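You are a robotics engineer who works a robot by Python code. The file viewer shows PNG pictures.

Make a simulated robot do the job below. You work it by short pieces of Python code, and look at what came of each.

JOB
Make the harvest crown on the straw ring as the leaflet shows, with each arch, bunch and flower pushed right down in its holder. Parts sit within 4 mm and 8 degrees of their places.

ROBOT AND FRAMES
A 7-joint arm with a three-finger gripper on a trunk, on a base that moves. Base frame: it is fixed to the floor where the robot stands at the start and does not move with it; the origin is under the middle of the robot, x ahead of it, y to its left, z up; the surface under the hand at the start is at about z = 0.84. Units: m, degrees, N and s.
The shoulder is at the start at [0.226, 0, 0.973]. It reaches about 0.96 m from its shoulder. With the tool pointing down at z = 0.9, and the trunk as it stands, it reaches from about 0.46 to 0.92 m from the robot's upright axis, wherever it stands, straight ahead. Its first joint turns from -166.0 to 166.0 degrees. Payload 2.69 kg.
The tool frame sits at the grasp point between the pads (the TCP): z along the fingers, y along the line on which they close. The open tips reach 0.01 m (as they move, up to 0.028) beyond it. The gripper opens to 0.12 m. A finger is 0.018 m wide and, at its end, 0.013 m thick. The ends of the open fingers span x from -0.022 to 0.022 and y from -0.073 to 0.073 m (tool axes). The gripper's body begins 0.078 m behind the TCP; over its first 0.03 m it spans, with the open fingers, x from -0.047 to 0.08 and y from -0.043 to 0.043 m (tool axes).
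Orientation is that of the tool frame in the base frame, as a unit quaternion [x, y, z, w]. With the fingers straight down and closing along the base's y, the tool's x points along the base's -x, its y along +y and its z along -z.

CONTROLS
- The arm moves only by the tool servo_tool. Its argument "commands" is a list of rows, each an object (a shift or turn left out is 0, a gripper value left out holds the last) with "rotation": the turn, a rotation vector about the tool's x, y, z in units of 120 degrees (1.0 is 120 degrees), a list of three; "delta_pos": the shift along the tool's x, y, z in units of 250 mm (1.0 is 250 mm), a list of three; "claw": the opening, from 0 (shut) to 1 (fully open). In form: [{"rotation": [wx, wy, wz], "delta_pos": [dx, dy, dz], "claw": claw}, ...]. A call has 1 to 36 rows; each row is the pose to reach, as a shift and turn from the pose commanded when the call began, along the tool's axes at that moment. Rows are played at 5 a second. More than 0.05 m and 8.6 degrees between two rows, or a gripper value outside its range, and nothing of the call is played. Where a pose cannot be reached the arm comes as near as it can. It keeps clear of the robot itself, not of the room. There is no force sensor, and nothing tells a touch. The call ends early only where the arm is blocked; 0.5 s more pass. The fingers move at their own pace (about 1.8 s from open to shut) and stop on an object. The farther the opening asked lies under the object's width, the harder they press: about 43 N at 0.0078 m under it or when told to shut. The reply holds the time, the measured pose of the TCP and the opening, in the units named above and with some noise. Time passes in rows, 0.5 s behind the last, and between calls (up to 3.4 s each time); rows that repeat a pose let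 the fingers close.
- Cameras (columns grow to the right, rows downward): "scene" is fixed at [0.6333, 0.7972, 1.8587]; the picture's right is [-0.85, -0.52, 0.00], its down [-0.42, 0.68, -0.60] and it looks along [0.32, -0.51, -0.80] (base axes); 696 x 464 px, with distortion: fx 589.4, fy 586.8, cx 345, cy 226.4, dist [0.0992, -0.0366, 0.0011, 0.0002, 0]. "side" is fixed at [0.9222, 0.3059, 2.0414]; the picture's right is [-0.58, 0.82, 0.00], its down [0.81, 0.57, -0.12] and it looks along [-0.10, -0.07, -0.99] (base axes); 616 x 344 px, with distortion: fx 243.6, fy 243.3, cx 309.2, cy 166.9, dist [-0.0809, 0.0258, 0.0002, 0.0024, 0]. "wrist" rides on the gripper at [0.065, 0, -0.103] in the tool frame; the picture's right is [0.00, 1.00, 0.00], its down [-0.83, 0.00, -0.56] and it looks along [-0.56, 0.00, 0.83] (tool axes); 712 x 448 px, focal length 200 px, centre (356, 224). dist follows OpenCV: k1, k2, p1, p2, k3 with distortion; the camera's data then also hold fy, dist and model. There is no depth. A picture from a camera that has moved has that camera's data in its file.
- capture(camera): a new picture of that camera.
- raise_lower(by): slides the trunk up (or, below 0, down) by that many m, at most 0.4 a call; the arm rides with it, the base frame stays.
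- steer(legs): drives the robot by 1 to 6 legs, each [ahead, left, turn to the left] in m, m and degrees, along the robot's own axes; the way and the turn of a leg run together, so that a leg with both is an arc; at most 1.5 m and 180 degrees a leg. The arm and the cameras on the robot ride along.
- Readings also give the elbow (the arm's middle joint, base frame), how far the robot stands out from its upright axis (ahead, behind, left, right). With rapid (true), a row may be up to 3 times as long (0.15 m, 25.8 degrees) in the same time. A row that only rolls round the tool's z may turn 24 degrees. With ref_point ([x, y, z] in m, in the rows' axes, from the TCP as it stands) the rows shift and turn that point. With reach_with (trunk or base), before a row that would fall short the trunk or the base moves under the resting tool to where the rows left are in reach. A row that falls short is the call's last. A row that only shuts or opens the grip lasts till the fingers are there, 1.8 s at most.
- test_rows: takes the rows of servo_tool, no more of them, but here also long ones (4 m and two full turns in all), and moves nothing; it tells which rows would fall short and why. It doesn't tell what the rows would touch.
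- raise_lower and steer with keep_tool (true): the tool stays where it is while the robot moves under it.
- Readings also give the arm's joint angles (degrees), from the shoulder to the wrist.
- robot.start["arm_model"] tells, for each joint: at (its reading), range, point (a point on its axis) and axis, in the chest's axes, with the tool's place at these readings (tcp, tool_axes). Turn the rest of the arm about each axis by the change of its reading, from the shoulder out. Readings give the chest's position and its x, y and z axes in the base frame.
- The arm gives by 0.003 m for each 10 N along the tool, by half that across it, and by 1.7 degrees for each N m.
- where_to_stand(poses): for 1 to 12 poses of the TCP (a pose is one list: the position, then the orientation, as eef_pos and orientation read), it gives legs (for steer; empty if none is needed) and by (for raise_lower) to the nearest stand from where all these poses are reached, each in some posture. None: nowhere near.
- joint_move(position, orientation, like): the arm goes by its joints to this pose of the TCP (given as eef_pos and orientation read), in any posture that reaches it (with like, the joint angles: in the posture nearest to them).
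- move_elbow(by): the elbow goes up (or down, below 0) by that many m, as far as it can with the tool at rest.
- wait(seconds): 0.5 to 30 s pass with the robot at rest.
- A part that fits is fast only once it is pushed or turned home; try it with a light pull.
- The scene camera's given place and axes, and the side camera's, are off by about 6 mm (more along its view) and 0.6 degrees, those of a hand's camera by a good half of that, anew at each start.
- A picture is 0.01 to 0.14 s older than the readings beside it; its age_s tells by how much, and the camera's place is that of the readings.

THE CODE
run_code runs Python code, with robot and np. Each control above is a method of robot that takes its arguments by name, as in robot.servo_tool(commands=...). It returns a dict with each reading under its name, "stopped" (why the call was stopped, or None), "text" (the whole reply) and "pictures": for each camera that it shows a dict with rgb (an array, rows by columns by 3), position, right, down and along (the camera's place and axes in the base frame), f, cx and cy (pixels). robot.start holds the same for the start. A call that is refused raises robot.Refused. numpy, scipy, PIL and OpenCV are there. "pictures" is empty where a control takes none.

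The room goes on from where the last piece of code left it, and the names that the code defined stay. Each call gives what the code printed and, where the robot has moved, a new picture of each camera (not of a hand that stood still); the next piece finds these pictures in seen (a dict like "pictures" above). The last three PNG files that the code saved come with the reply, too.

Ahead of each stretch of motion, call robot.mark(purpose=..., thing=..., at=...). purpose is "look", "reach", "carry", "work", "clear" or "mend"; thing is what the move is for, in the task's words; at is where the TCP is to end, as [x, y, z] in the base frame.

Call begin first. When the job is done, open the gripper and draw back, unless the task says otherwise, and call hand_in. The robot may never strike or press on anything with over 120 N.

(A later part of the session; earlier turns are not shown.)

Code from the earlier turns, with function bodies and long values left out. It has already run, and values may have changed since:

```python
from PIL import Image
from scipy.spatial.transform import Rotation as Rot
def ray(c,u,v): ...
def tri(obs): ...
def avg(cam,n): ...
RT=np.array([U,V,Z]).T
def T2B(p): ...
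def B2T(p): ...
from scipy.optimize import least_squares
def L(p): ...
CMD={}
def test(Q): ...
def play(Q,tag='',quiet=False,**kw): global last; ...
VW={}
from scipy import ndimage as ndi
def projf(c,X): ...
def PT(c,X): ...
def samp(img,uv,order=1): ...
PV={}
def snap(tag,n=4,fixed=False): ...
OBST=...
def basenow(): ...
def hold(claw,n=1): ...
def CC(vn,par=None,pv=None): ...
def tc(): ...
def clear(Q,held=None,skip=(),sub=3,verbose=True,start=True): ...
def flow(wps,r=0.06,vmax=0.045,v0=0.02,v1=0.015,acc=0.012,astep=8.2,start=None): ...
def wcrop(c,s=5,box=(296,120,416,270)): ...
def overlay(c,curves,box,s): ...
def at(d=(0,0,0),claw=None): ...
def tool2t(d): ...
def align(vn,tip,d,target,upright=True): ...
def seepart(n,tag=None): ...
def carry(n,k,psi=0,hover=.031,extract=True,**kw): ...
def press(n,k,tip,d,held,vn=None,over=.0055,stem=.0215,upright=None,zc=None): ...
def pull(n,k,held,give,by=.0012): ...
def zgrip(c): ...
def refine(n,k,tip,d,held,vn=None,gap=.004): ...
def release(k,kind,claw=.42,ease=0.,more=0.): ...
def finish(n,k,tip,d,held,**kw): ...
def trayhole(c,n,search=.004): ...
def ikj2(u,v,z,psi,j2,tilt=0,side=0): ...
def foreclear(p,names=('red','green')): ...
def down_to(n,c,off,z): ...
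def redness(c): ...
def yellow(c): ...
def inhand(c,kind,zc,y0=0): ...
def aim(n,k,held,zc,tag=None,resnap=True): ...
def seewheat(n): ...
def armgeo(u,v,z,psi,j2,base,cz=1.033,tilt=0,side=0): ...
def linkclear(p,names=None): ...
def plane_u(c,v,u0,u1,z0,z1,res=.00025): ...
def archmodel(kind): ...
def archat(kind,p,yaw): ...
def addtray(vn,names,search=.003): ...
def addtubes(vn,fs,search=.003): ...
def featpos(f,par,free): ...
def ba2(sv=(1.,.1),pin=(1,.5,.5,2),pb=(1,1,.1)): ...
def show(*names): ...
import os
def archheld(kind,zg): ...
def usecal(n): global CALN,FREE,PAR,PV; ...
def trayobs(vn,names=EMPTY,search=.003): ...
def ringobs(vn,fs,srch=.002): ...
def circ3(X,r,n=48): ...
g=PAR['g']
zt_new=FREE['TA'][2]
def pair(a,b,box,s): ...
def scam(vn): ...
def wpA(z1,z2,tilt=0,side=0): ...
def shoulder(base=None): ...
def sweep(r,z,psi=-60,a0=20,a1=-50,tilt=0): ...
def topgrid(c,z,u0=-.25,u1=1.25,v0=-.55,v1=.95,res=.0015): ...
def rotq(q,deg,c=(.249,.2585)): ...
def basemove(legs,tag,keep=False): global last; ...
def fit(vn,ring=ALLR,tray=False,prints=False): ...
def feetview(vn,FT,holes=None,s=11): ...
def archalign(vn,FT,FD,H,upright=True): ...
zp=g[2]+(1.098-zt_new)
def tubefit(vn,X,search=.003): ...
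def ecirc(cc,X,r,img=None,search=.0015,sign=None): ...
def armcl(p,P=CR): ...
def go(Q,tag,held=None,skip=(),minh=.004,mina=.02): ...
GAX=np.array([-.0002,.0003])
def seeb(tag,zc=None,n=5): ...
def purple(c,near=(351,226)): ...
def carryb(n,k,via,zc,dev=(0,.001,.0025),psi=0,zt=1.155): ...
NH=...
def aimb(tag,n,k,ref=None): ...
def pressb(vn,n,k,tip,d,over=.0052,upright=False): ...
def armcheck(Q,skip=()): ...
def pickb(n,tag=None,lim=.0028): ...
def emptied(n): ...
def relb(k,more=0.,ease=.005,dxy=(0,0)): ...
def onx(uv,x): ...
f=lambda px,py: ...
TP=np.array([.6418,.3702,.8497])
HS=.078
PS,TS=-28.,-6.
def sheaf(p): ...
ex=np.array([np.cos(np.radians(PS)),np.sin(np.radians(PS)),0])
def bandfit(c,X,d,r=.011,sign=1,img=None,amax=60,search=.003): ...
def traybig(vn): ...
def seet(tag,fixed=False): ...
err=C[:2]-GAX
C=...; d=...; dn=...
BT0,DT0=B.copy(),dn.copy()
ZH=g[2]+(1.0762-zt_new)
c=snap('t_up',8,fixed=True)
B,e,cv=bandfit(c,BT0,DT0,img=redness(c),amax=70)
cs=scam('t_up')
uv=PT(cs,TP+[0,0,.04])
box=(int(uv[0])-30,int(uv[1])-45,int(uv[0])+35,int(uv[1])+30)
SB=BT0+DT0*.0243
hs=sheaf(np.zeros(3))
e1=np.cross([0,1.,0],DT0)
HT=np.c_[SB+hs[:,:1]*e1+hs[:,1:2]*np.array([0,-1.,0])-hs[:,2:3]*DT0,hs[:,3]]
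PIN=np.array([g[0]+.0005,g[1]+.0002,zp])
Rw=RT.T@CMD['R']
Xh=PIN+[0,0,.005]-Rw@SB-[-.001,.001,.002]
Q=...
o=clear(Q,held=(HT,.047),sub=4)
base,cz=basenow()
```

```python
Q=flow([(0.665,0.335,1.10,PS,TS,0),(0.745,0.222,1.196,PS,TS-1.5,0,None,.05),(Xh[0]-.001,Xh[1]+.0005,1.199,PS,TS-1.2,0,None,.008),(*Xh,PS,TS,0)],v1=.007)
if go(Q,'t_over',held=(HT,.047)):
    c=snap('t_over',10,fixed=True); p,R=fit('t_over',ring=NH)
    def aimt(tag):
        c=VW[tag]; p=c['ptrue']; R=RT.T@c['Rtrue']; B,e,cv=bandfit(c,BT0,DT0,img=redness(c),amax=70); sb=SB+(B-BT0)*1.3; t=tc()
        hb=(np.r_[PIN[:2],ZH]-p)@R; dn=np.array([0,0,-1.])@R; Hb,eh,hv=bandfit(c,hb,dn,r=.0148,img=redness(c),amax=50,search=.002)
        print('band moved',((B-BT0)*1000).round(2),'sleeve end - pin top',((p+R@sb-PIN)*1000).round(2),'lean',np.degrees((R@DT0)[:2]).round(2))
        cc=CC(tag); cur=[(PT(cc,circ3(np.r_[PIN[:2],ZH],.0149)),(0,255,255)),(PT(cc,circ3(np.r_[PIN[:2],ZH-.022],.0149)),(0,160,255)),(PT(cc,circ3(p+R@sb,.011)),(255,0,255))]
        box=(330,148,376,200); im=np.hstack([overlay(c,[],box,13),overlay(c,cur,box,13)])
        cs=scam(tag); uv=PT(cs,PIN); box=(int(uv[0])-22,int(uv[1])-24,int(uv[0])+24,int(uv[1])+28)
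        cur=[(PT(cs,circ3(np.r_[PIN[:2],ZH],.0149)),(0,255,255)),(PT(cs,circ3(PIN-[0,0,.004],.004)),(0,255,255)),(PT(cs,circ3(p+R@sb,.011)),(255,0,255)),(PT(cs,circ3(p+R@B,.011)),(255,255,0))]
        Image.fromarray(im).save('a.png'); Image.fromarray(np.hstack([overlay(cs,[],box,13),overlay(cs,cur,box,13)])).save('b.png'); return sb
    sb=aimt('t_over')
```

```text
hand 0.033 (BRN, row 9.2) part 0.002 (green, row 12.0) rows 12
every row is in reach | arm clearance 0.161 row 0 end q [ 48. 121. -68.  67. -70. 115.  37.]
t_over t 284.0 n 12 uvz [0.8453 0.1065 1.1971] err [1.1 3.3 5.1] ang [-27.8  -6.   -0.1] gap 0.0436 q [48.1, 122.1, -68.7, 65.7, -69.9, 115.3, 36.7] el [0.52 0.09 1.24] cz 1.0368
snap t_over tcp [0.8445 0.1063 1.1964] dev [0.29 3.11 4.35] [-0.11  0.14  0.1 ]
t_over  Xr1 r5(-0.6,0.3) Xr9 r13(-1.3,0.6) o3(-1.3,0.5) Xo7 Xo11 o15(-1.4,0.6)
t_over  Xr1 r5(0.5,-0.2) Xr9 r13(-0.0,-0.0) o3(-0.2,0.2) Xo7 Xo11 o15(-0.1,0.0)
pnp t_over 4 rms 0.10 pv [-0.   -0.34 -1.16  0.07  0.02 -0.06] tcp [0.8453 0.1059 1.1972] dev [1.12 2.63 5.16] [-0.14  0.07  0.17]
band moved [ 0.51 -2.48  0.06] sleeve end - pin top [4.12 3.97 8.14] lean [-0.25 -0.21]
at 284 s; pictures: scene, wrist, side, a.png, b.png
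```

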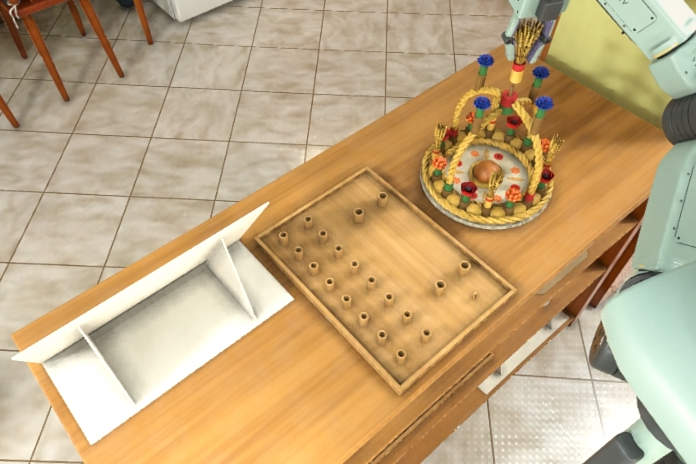

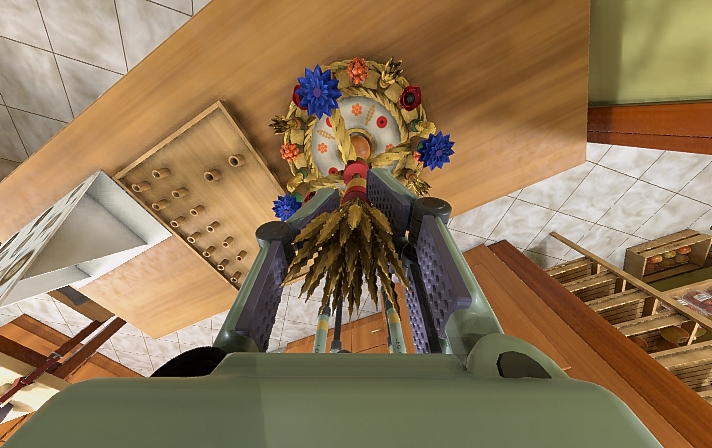

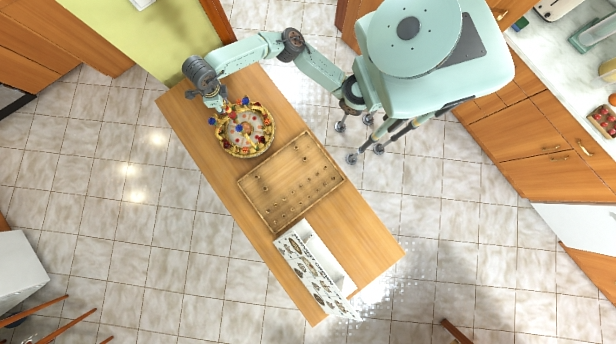

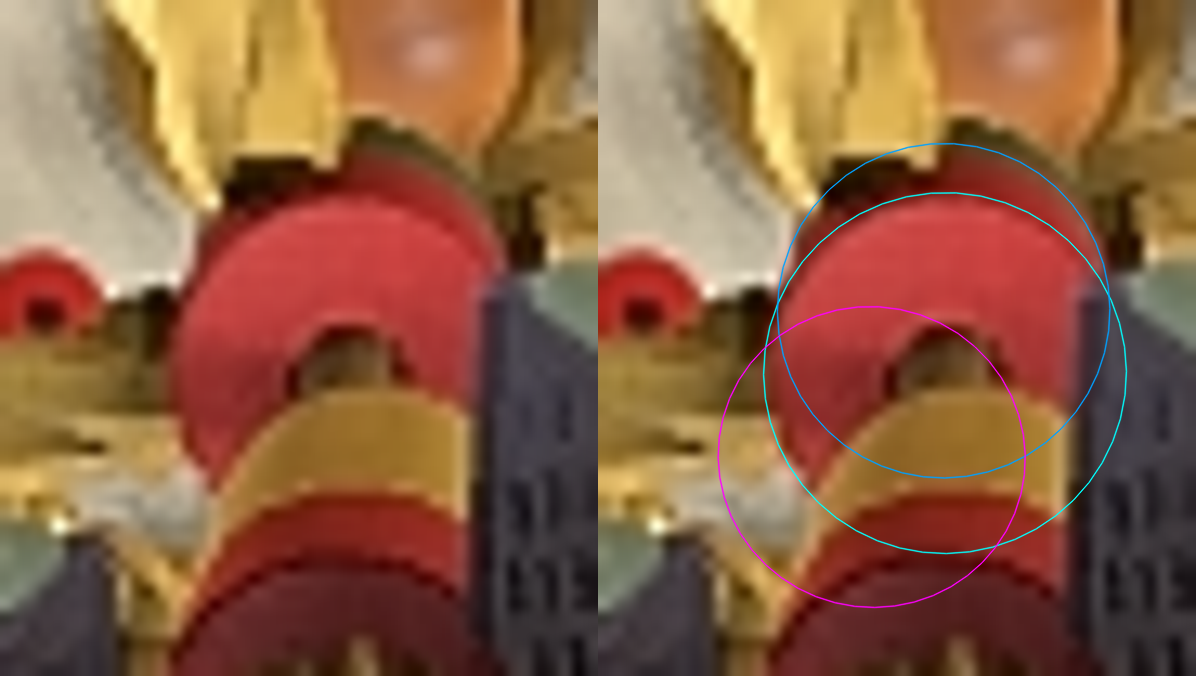

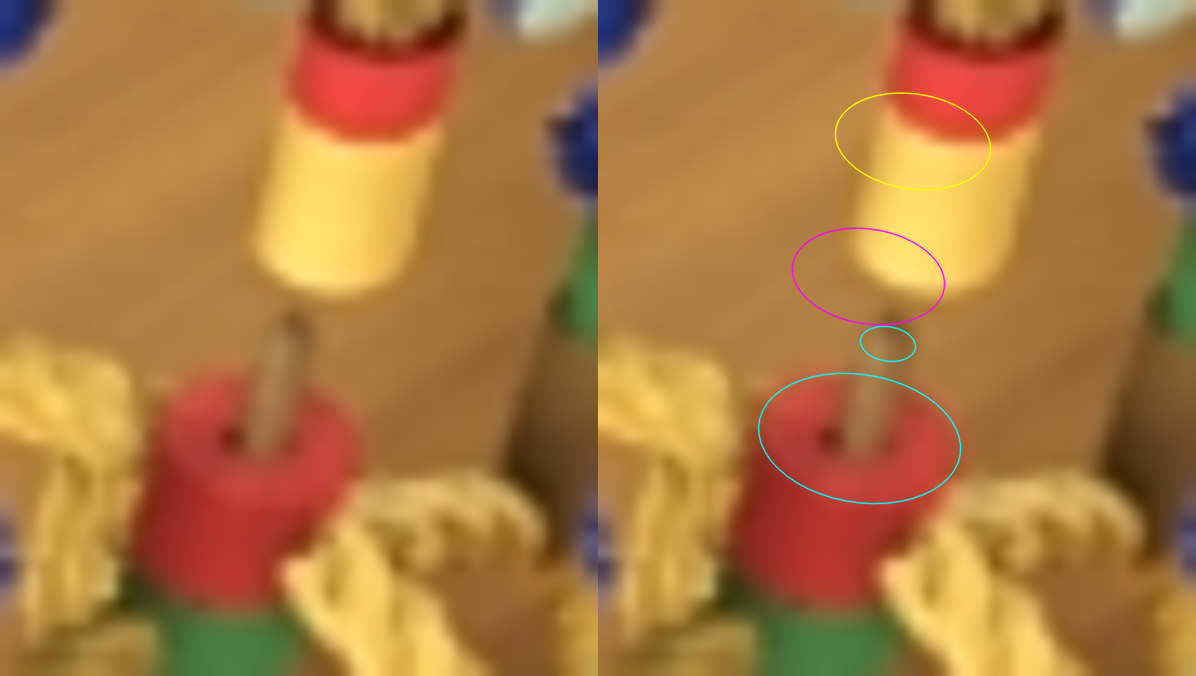

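```python
c=VW['t_over']; c2,_=avg('wrist',6)
Image.fromarray(np.hstack([wcrop(VW['t_up'],3.2,(256,150,456,360)),wcrop(c,3.2,(256,150,456,360)),wcrop(c2,3.2,(256,150,456,360))])).save('a.png')
cs=scam('t_over'); uv=PT(cs,PIN+[0,0,.06]); box=(int(uv[0])-50,0,int(uv[0])+50,int(uv[1])+60)
Image.fromarray(overlay(cs,[],box,8)).save('b.png')
def yellowness(c):
    im=np.asarray(c['rgb'],np.float32); return (im[...,1]-im[...,2])/(im.sum(2)+30)
def sheafpts(cam,X,d,kind,amax=65,n=21):
    """near-side arc of a circle of the sleeve, seen from cam: points and outward normals"""
    d=d/np.linalg.norm(d); e1=B2T(cam['position'])-X; e1-=d*(d@e1); e1/=np.linalg.norm(e1); e2=np.cross(d,e1); a=np.radians(np.linspace(-amax,amax,n)); return np.cos(a)[:,None]*e1+np.sin(a)[:,None]*e2
def sheafmodel(x):
    S=x[:3]/1000; up=np.array([np.radians(x[3]),np.radians(x[4]),1.]); up/=np.linalg.norm(up); return S,up
def sheafcurves(cam,x):
    S,up=sheafmodel(x); out=[]
    for h,col in((0,(255,0,255)),(.0243,(255,255,0)),(.0393,(0,255,255))): D_=sheafpts(cam,S+up*h,up,0,180,49); out.append((PT(cam,S+up*h+.011*D_),col))
    return out
def sheafit(tag,x0,sr=(2.,1.)):
    cams=[CC(tag),scam(tag)]; x=np.array(x0,float)
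    for srch in(sr[0],sr[0],sr[1],sr[1]):
        S,up=sheafmodel(x); obs=[]
        for ci,cam in enumerate(cams):
            im=np.asarray(cam['rgb'],np.float32); G_=im[...,1]; Y=im.mean(2)
            # (height, angles, image, sign: gradient along the outward normal)
            specs=[(0,(-50,50),G_,-1),(.0243,(-50,50),G_,1)]+([(.0393,(-45,45),im[...,0],1)] if ci==0 else [])
            for h,(a0,a1),img,sg in specs:
                D_=sheafpts(cam,S+up*h,up,0,a1,15); P=PT(cam,S+up*h+.011*D_); N=PT(cam,S+up*h+.0112*D_)-P; N/=np.linalg.norm(N,axis=1)[:,None]
                t=np.linspace(-srch,srch,41); gr=sg*ndi.gaussian_filter1d(samp(img,P[:,None]+N[:,None]*t[None,:,None],3),2,axis=1,order=1,mode='nearest'); k=gr.argmax(1)
                for j in range(15):
                    if 0<k[j]<40: obs.append((ci,h,D_[j],P[j]+N[j]*t[k[j]],N[j]))
            if ci==1:
                for h in np.linspace(.003,.021,7):
                    for D in sheafpts(cam,S+up*h,up,0,90,2):
                        P=PT(cam,S+up*h+.011*D); N=PT(cam,S+up*h+.0112*D)-P; N/=np.linalg.norm(N); t=np.linspace(-srch,srch,41); gr=-ndi.gaussian_filter1d(samp(G_,P+N*t[:,None],3),2,order=1,mode='nearest'); k=gr.argmax()
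                        if 0<k<40: obs.append((ci,h,D,P+N*t[k],N))
        def res(x):
            S,up=sheafmodel(x); e=np.array([(PT(cams[ci],S+up*h+.011*D)-uv)@N for ci,h,D,uv,N in obs])/.2; return np.r_[np.sign(e)*np.sqrt(2*(np.sqrt(1+e*e)-1)),x[3:]/6]
        o=least_squares(res,x); x=o.x
    print('sheaf fit',len(obs),'rms %.2f'%(np.sqrt((o.fun[:-2]**2).mean())*.2),'end - pin top',(x[:3]-PIN*1000).round(2),'lean',x[3:].round(2),'sd',np.sqrt(np.diag(np.linalg.inv(o.jac.T@o.jac))).round(2))
    uv=PT(cams[1],x[:3]/1000); box=(int(uv[0])-20,int(uv[1])-30,int(uv[0])+26,int(uv[1])+30)
    cur=[(PT(cams[1],circ3(np.r_[PIN[:2],ZH],.0149)),(0,255,0)),(PT(cams[1],circ3(PIN-[0,0,.004],.004)),(0,255,0))]
    Image.fromarray(np.hstack([overlay(cams[0],sheafcurves(cams[0],x)+[(PT(cams[0],circ3(np.r_[PIN[:2],ZH],.0149)),(0,255,0))],(330,150,380,210),13),overlay(cams[1],sheafcurves(cams[1],x)+cur,box,13)])).save('c.png'); return x
cc=CC('t_over'); X0,rs=tri([(cc,330+385/13-.5,148+(388+150)/13-.5),(cs,PT(cs,PIN)[0]+3.3,PT(cs,PIN)[1]-6.3)]); print((B2T(X0)-PIN)*1000,rs)
xs=sheafit('t_over',np.r_[B2T(X0)*1000,0,0])
```

```text
[-2.2509 -1.4025 15.6401] [0.00018448598650947694, 0.00018448598650937272]
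sheaf fit 88 rms 0.29 end - pin top [-2.18  0.21 16.5 ] lean [2.96 0.78] sd [0.08 0.12 0.15 0.15 0.24]
at 284 s; pictures: a.png, b.png, c.png
```

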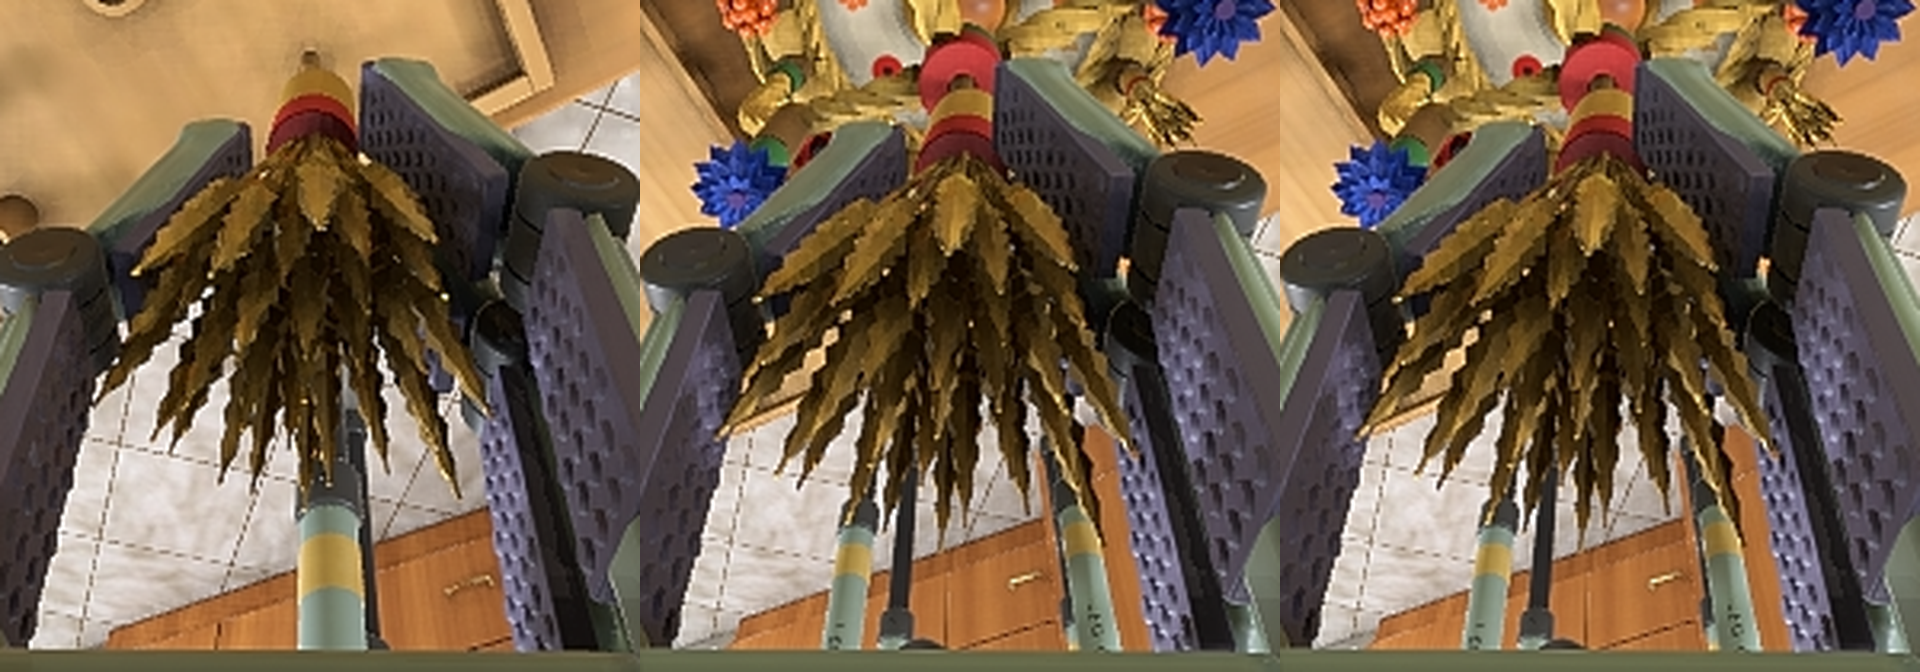

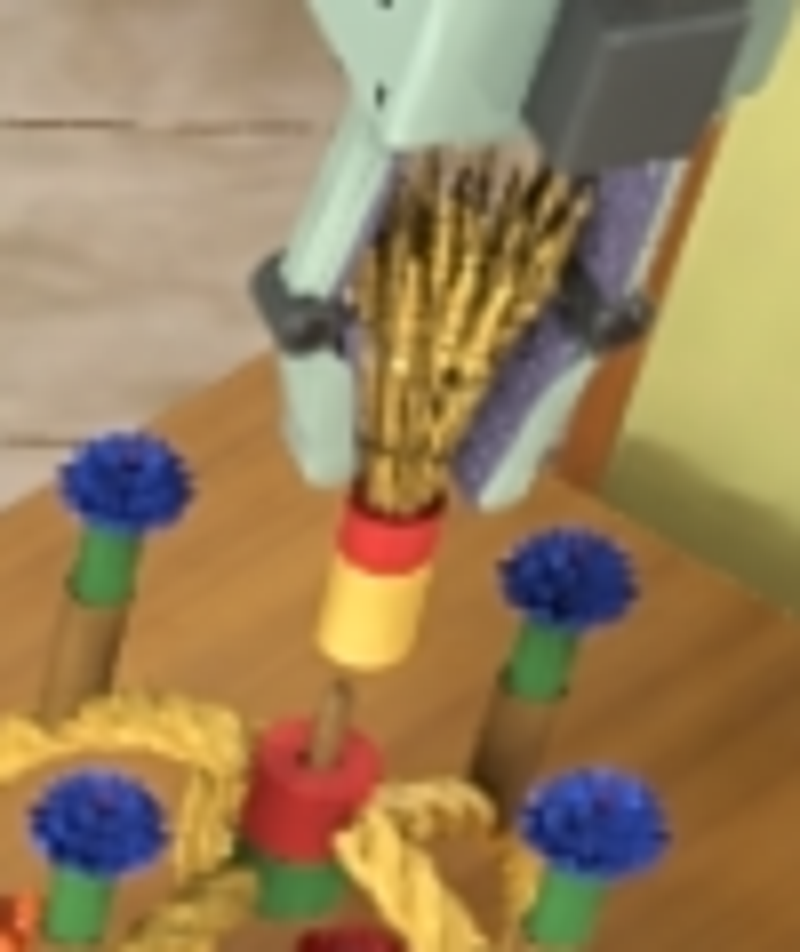

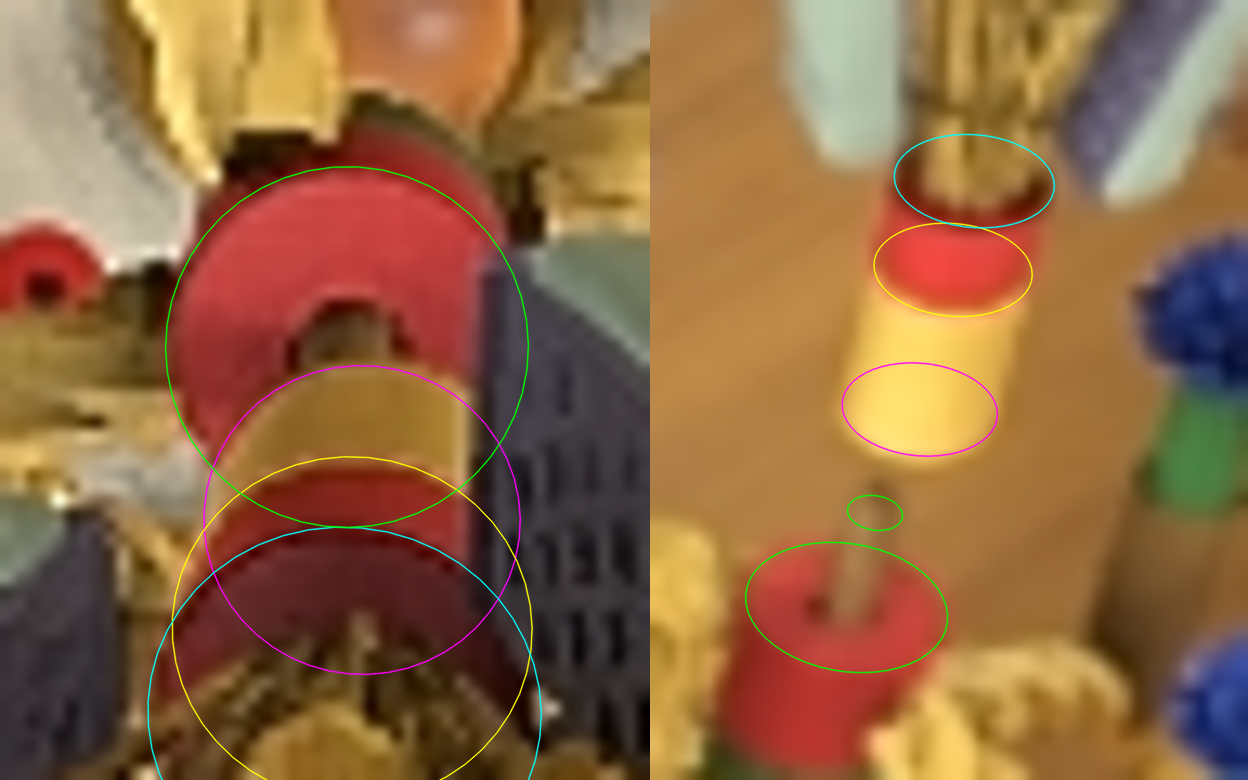

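```python
VW['t_cal']=dict(VW['t_at']); VW['t_cal']['S']=VW['b1_in']['S']; PV['t_cal']=PV['t_at']
xc=sheafit('t_cal',np.r_[641.4,370.2,849.7,0,0]); print(xc.round(2))
os.replace('c.png','d.png')
PV['t_up']=np.zeros(6); p,R=traybig('t_up'); xu=sheafit('t_up',np.r_[(p+R@SB)*1000,0,0]); print('t_up',xu.round(2),'expected',((p+R@SB)*1000).round(2),np.degrees(-(R@DT0)[:2]).round(2))
```

```text
sheaf fit 83 rms 0.24 end - pin top [-198.61  265.72 -258.92] lean [ 1.83 -0.83] sd [0.09 0.1  0.15 0.16 0.2 ]
[641.33 370.32 852.38   1.83  -0.83]
t_up 
tR [-1.  -1.6  0. ] 7.9 tG [-1.1 -1.1  0. ] 7.6 pnp t_up 2 rms 0.04 pv [-1.65 -0.82  1.15  0.02 -0.08  0.01] tcp [0.642  0.3686 0.9787] dev [-1.3   0.08  1.03] [ 0.15 -0.04  0.17]
t_up 
tR [-0. -0.  0.] 7.9 tG [-0.  0.  0.] 7.5 pnp t_up 2 rms 0.03 pv [-1.65 -0.82  1.13  0.02 -0.08  0.  ] tcp [0.642  0.3686 0.9788] dev [-1.3   0.07  1.05] [ 0.15 -0.04  0.18]
sheaf fit 86 rms 0.26 end - pin top [-200.94  263.9  -205.39] lean [ 2.34 -0.16] sd [0.07 0.09 0.15 0.15 0.19]
t_up [639.01 368.49 905.91   2.34  -0.16] expected [638.82 369.14 901.04] [ 0.14 -0.07]
at 284 s; pictures: d.png, c.png
```

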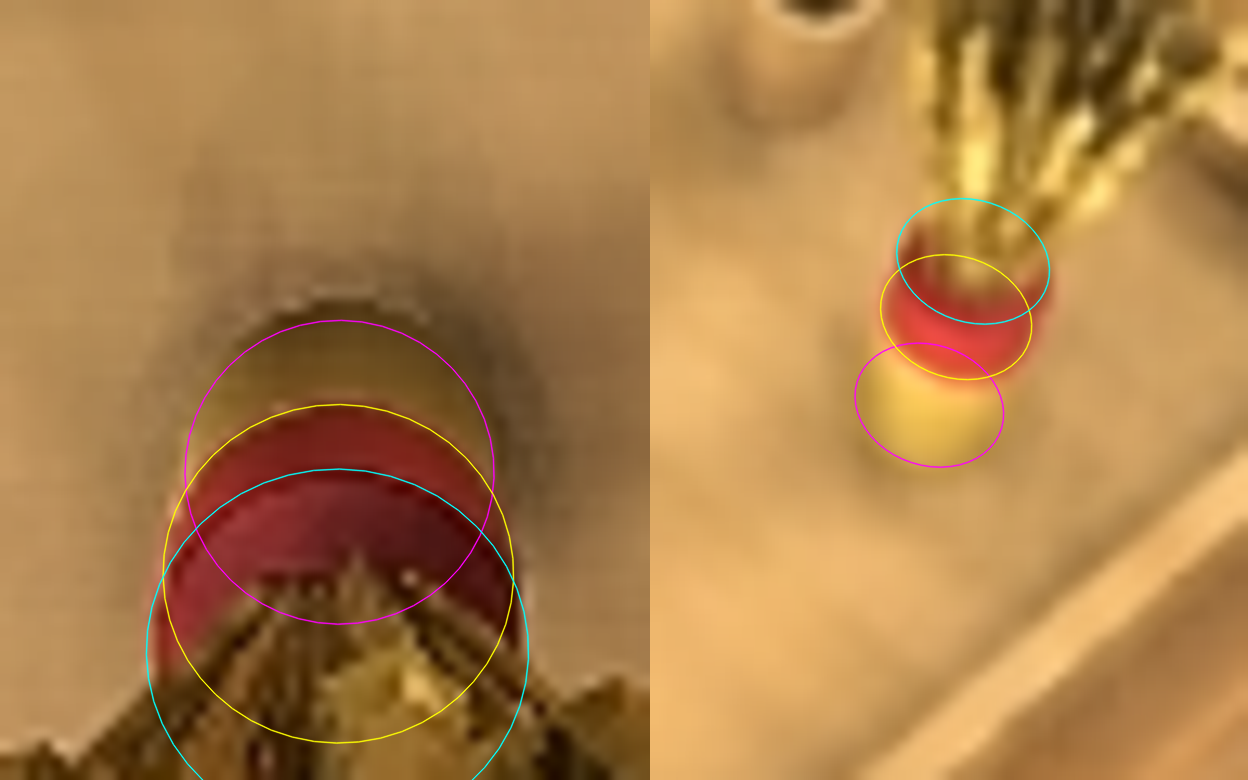

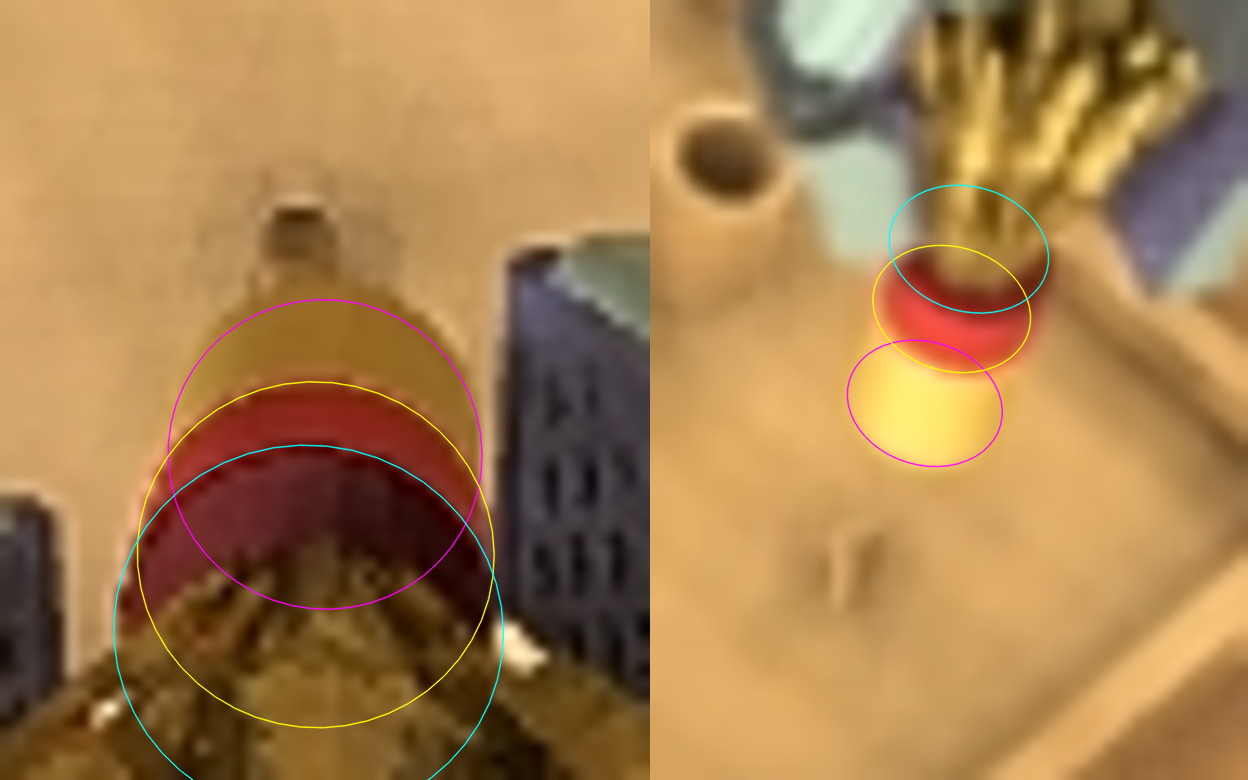

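```python
ref=np.array([(1035,570),(1115,618),(1140,636),(1212,680),(1255,692),(1330,712),(1363,683),(1445,665),(1548,700),(1590,583),(1088,385),(1198,390),(1352,322),(1512,338),(1527,417)],float); ref=(ref-[900,0])/4.5+[256,150]-.5
now=np.array([(718,437),(779,473),(795,487),(848,520),(880,525),(943,545),(967,523),(1027,513),(1100,545),(1133,450),(757,299),(847,278),(954,245),(1072,269),(1086,332)],float); now=(now-[640,0])/3.2+[256,150]-.5
t=tc(); UP0=-DT0
def onplane(uv,h):
    o,r=ray(t,*uv); return o+r*(((SB+UP0*h)-o)@UP0)/(r@UP0)
def arcs(c,M,srch=1.6,hs=(0,.0243,.0393)):
    """edge points of the sleeve's three front arcs; M maps reference tool points to the present ones"""
    im=np.asarray(c['rgb'],np.float32); e1=np.cross([0,1.,0],DT0); e2=np.array([0,1.,0]); out=[]
    ye=(im[...,1]-im[...,2])/(im.sum(2)+30)
    for h,img,sg in((hs[0],ye,-1),(hs[1],ye,1),(hs[2],im[...,0],1)):
        for a in np.radians(np.linspace(-50,35,14)):
            D=np.cos(a)*e1+np.sin(a)*e2; X=SB+UP0*h+.011*D; P=projf(t,M(X)); N=projf(t,M(X+.0002*D))-P; N/=np.linalg.norm(N); s=np.linspace(-srch,srch,65)
            gr=sg*ndi.gaussian_filter1d(samp(img,P+N*s[:,None],3),3,order=1,mode='nearest'); k=gr.argmax()
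            if 0<k<64: out.append((h,X,P+N*s[k],N,s[k]))
    return out
A0=arcs(VW['t_up'],lambda X:X); off={h:np.median([a[4] for a in A0 if a[0]==h]) for h in(0,.0243,.0393)}; print('reference edge offsets px',off,[np.std([a[4] for a in A0 if a[0]==h]).round(2) for h in off])
def mkM(x):
    Rm=Rot.from_rotvec(np.radians(x[3:6])).as_matrix(); return lambda X:(X-SB)@Rm.T+SB+x[:3]/1000
def trackfit(c,now,x0,use=None):
    x=np.r_[x0,np.zeros(len(ref))]
    for it in range(3):
        A=arcs(c,mkM(x),2.5 if it==0 else 1.5)
        def res(x):
            M=mkM(x); e1=(projf(t,M(np.array([onplane(u_,.122+d_/1000) for u_,d_ in zip(ref,x[6:])])))-now).ravel()/.5; e2=np.array([(projf(t,M(X))-P)@N+off[h] for h,X,P,N,s in A])/.3
            e=np.r_[e1,e2]; return np.r_[np.sign(e)*np.sqrt(2*(np.sqrt(1+e*e)-1)),x[6:]/6]
        o=least_squares(res,x); x=o.x
    print('motion in tool',x[:6].round(2),'sd',np.sqrt(np.diag(np.linalg.inv(o.jac.T@o.jac)))[:6].round(2),'tips rms %.2f arcs rms %.2f'%(np.sqrt((o.fun[:30]**2).mean())*.5,np.sqrt((o.fun[30:-15]**2).mean())*.3)); return x[:6]
c=VW['t_over']; xm=trackfit(c,now,np.array([-3,1.5,-8,0,0,0.])); M=mkM(xm); p=c['ptrue']; R=RT.T@c['Rtrue']
SB1=M(SB); DT1=M(SB+DT0)-M(SB); print('end - pin top',((p+R@SB1-PIN)*1000).round(2),'lean of top',np.degrees(-(R@DT1)[:2]).round(2))
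def showsheaf(tag,SB1,DT1,name='c.png'):
    c=VW[tag]; p=c['ptrue']; R=RT.T@c['Rtrue']; x=np.r_[(p+R@SB1)*1000,np.degrees(-(R@DT1)[:2])]; cams=[CC(tag),scam(tag)]
    uv=PT(cams[1],x[:3]/1000); box=(int(uv[0])-20,int(uv[1])-30,int(uv[0])+26,int(uv[1])+30)
    cur=[(PT(cams[1],circ3(np.r_[PIN[:2],ZH],.0149)),(0,255,0)),(PT(cams[1],circ3(PIN-[0,0,.004],.004)),(0,255,0))]
    Image.fromarray(np.hstack([overlay(cams[0],sheafcurves(cams[0],x)+[(PT(cams[0],circ3(np.r_[PIN[:2],ZH],r_)),(0,255,0)) for r_ in(.0149,.004)],(330,150,380,210),13),overlay(cams[1],sheafcurves(cams[1],x)+cur,box,13)])).save(name)
showsheaf('t_over',SB1,DT1,'e.png')
```

```text
reference edge offsets px {0: np.float64(0.6500000000000001), 0.0243: np.float64(-0.9000000000000001), 0.0393: np.float64(0.8000000000000003)} [np.float64(0.49), np.float64(0.18), np.float64(0.28)]
motion in tool [-4.08  2.96 -5.55 -1.72 -1.87 -0.35] sd [0.09 0.13 0.19 0.08 0.08 0.23] tips rms 0.71 arcs rms 0.35
end - pin top [-3.45  0.99 13.26] lean of top [2.72 0.89]
at 284 s; pictures: e.png
```

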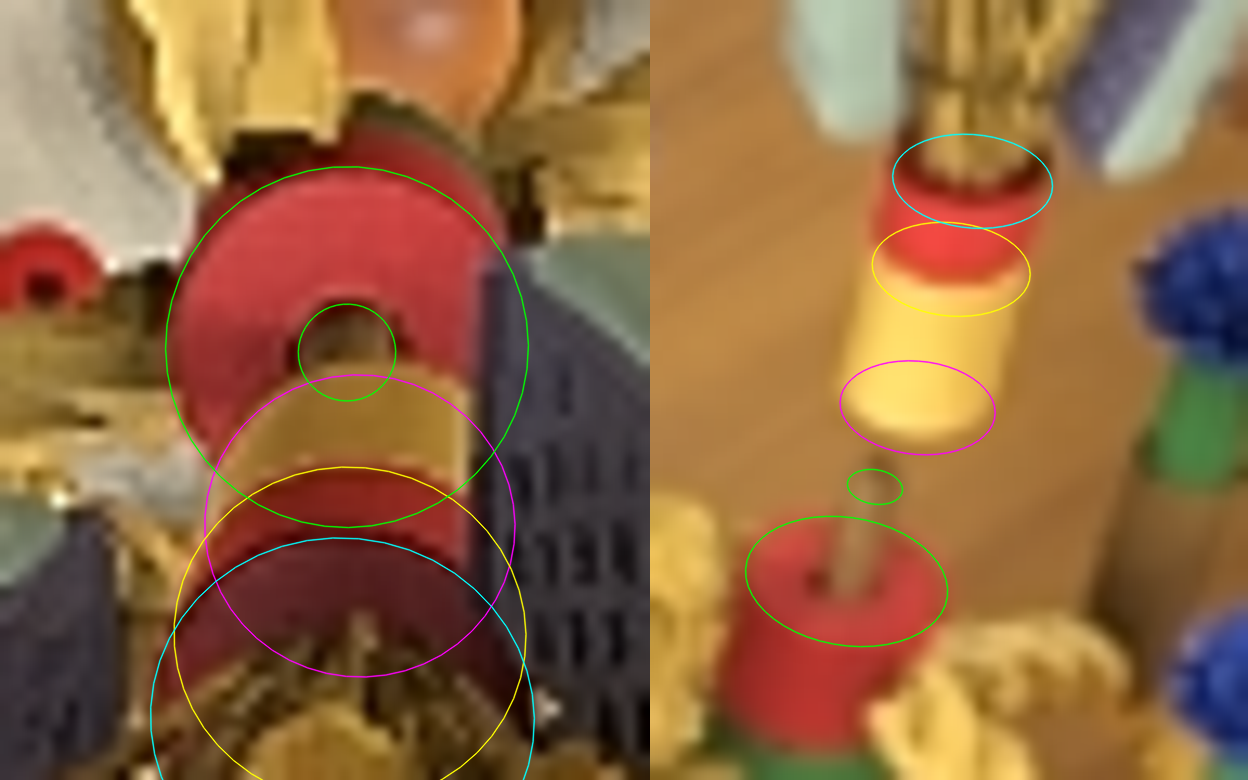

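```python
PIN=PIN+[-.0004,-.0001,0]
Ew=PIN+[-.0021,.0005,.0158]; SB1=(Ew-p)@R; print(SB1*1000)
q=align('t_over',SB1,DT1,PIN+[0,0,.0045]); cur_=hold(CMD['claw'])[0]; print(q.round(4),(q-cur_).round(4))
Q=np.array([cur_+(q-cur_)*f for f in(.55,1)]); Q[0,2]=cur_[2]+(q[2]-cur_[2])*.35; print(test(Q))
play(Q,'t_over2'); c=snap('t_over2',10,fixed=True); p,R=fit('t_over2',ring=NH)
Image.fromarray(np.hstack([wcrop(VW['t_over'],4.5,(256,150,456,360)),wcrop(c,4.5,(256,150,456,360))])).save('a.png')
print('end - pin',((p+R@SB1-PIN)*1000).round(2),np.degrees(-(R@DT1)[:2]).round(2))
xs=sheafit('t_over2',np.r_[(p+R@SB1)*1000,np.degrees(-(R@DT1)[:2])])
```

```text
[-13.8597   4.2759  69.0047]
[  0.843    0.1017   1.181  -28.2534  -7.9801   2.082    0.305 ] [-0.0012 -0.0016 -0.011  -0.2534 -1.9801  2.082   0.    ]
every row is in reach
t_over2 t 285.6 n 2 uvz [0.8449 0.1029 1.1847] err [1.9 1.3 3.7] ang [-28.1  -7.8   2.1] gap 0.0436 q [51.3, 120.1, -66.8, 70.3, -69.7, 111.9, 38.4] el [0.5  0.08 1.23] cz 1.0368
snap t_over2 tcp [0.8444 0.1031 1.183 ] dev [1.45 1.45 2.02] [-0.08  0.13  0.09]
t_over2  Xr1 r5(0.2,-1.3) Xr9 r13(-0.7,-0.6) o3(-0.7,-1.0) Xo7 Xo11 o15(-0.9,-0.6)
t_over2  Xr1 r5(0.6,-0.3) Xr9 r13(-0.0,-0.0) o3(-0.2,0.1) Xo7 Xo11 o15(-0.1,0.1)
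pnp t_over2 4 rms 0.12 pv [-0.46  0.36 -1.51 -0.01 -0.04 -0.07] tcp [0.8449 0.1034 1.1846] dev [1.96 1.75 3.56] [-0.01  0.11  0.13]
end - pin [ 0.8  -0.71  2.9 ] [ 0.04 -0.13]
sheaf fit 89 rms 0.28 end - pin top [ 1.12 -1.38  3.96] lean [0.38 0.36] sd [0.07 0.11 0.15 0.14 0.22]
at 286 s; pictures: scene, wrist, side, a.png, c.png
```

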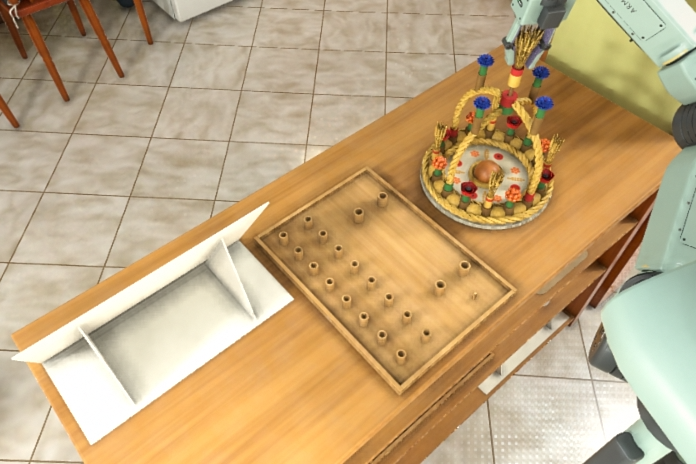

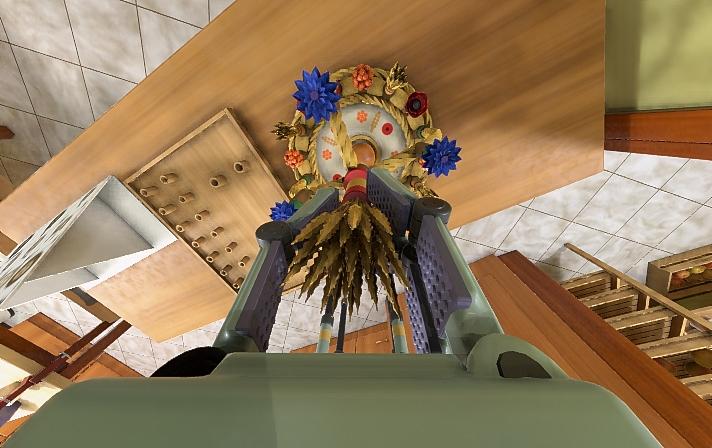

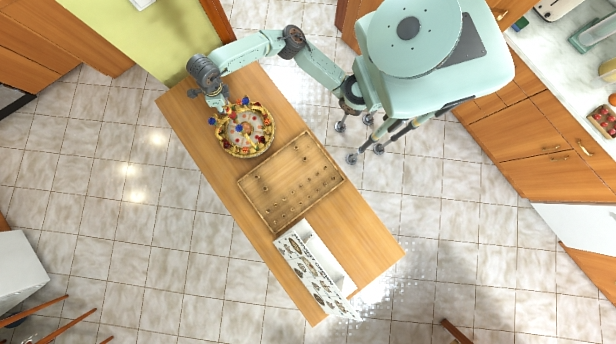

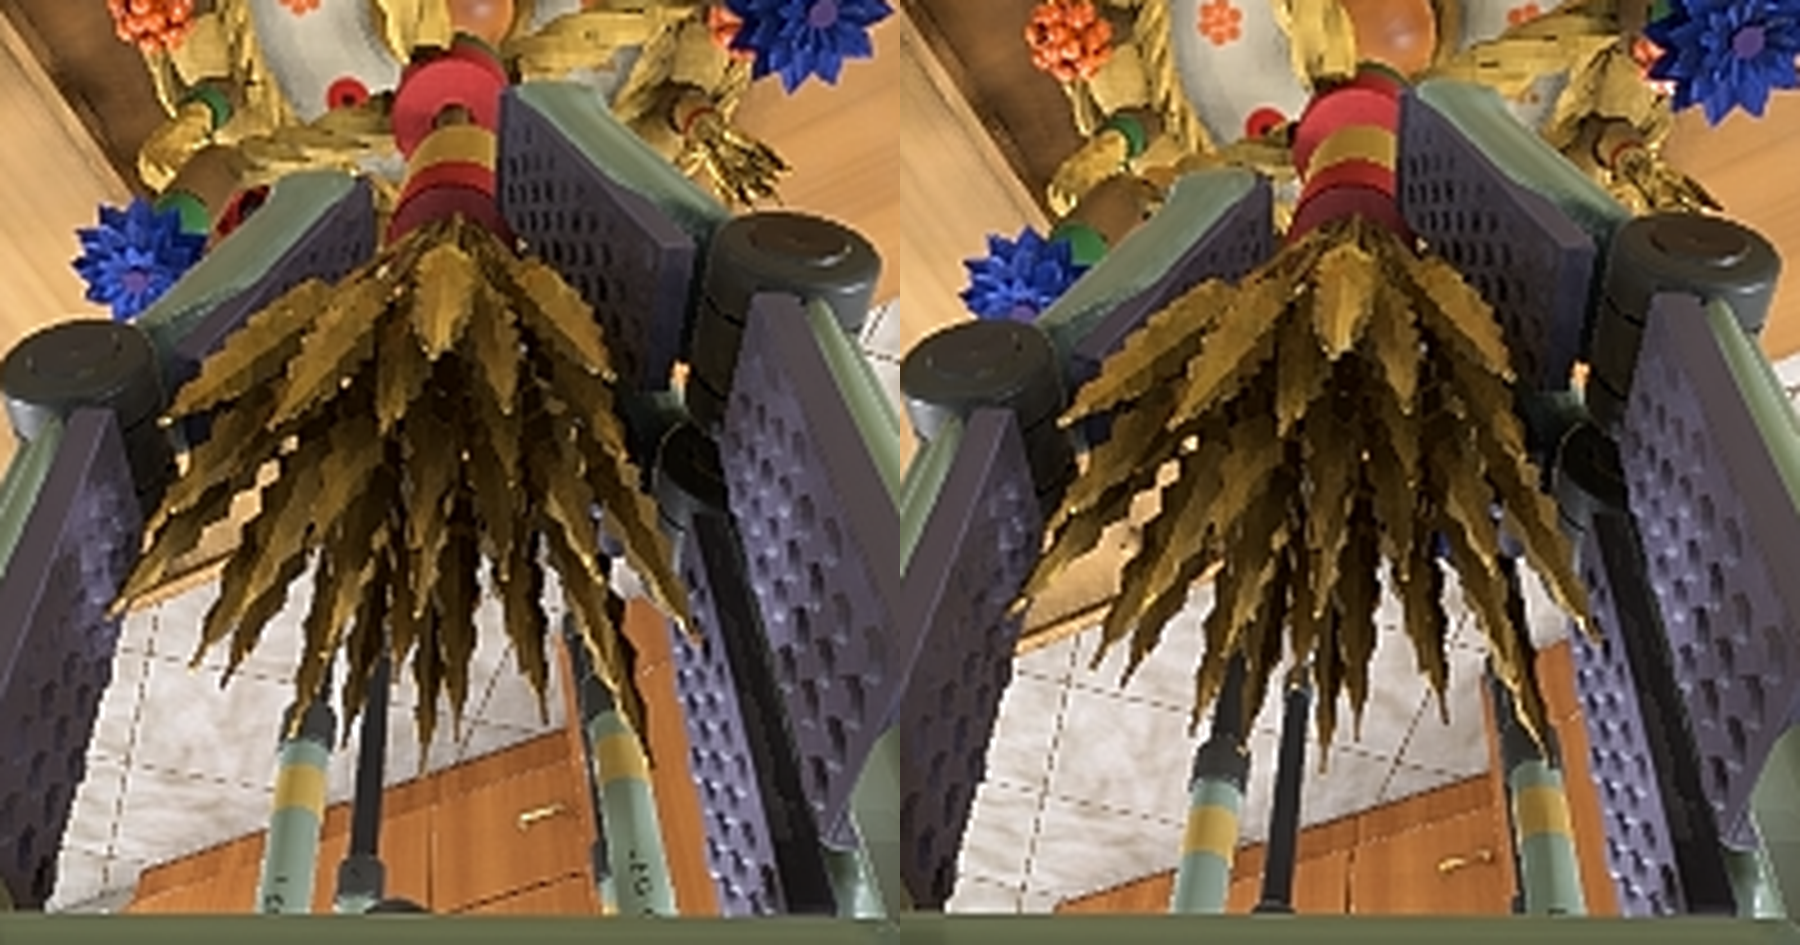

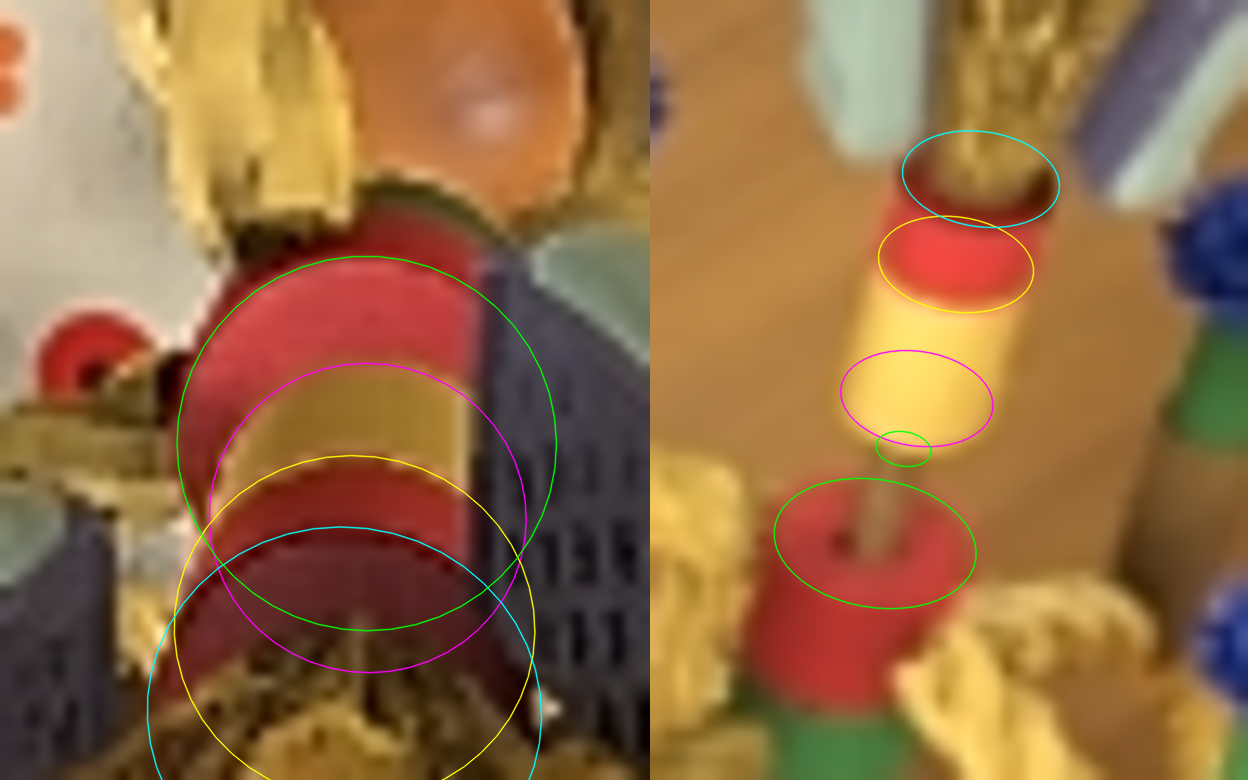

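```python
SB1=(PIN+[.0008,-.0009,.0033]-p)@R
qt=align('t_over2',SB1,DT1,PIN,upright=False); print((qt-hold(.305)[0]).round(4))
rows=[]
for dz in(.0015,-.002,-.006): r_=qt.copy(); r_[2]+=dz; rows.append(r_)
robot.mark(purpose='work',thing='top sheaf',at=L(T2B(qt[:3]-[0,0,zp-ZH])))
play(np.array(rows),'t_in1'); c=snap('t_in1',8,fixed=True); p,R=fit('t_in1',ring=NH)
Image.fromarray(np.hstack([wcrop(VW['t_over2'],4.5,(256,150,456,360)),wcrop(c,4.5,(256,150,456,360))])).save('a.png')
print('end - pin',((p+R@SB1-PIN)*1000).round(2),np.degrees(-(R@DT1)[:2]).round(2)); showsheaf('t_in1',SB1,DT1)
```

```text
[-0.0008  0.0009 -0.0033  0.      0.      0.      0.    ]
t_in1 t 286.7 n 3 uvz [0.842  0.1043 1.1754] err [-0.2  1.8  3.7] ang [-28.1  -8.1   2. ] gap 0.0436 q [52.6, 119.2, -66.6, 73.0, -69.6, 110.9, 39.5] el [0.5  0.07 1.23] cz 1.0368
snap t_in1 tcp [0.8418 0.1037 1.174 ] dev [-0.39  1.19  2.31] [-0.09 -0.01  0.07]
t_in1  Xr1 Xr5 Xr9 r13(-0.7,-0.1) o3(-0.8,-0.4) Xo7 Xo11 o15(-1.0,-0.2)
t_in1  Xr1 Xr5 Xr9 r13(0.1,0.1) o3(0.0,-0.1) Xo7 Xo11 o15(-0.1,-0.0)
pnp t_in1 3 rms 0.04 pv [-0.31  0.03 -0.9   0.04 -0.04 -0.  ] tcp [0.8423 0.1039 1.1748] dev [0.17 1.32 3.11] [-0.07 -0.07  0.05]
end - pin [-1.58 -0.5  -6.46] [-0.13 -0.07]
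at 287 s; pictures: scene, wrist, side, a.png, c.png
```

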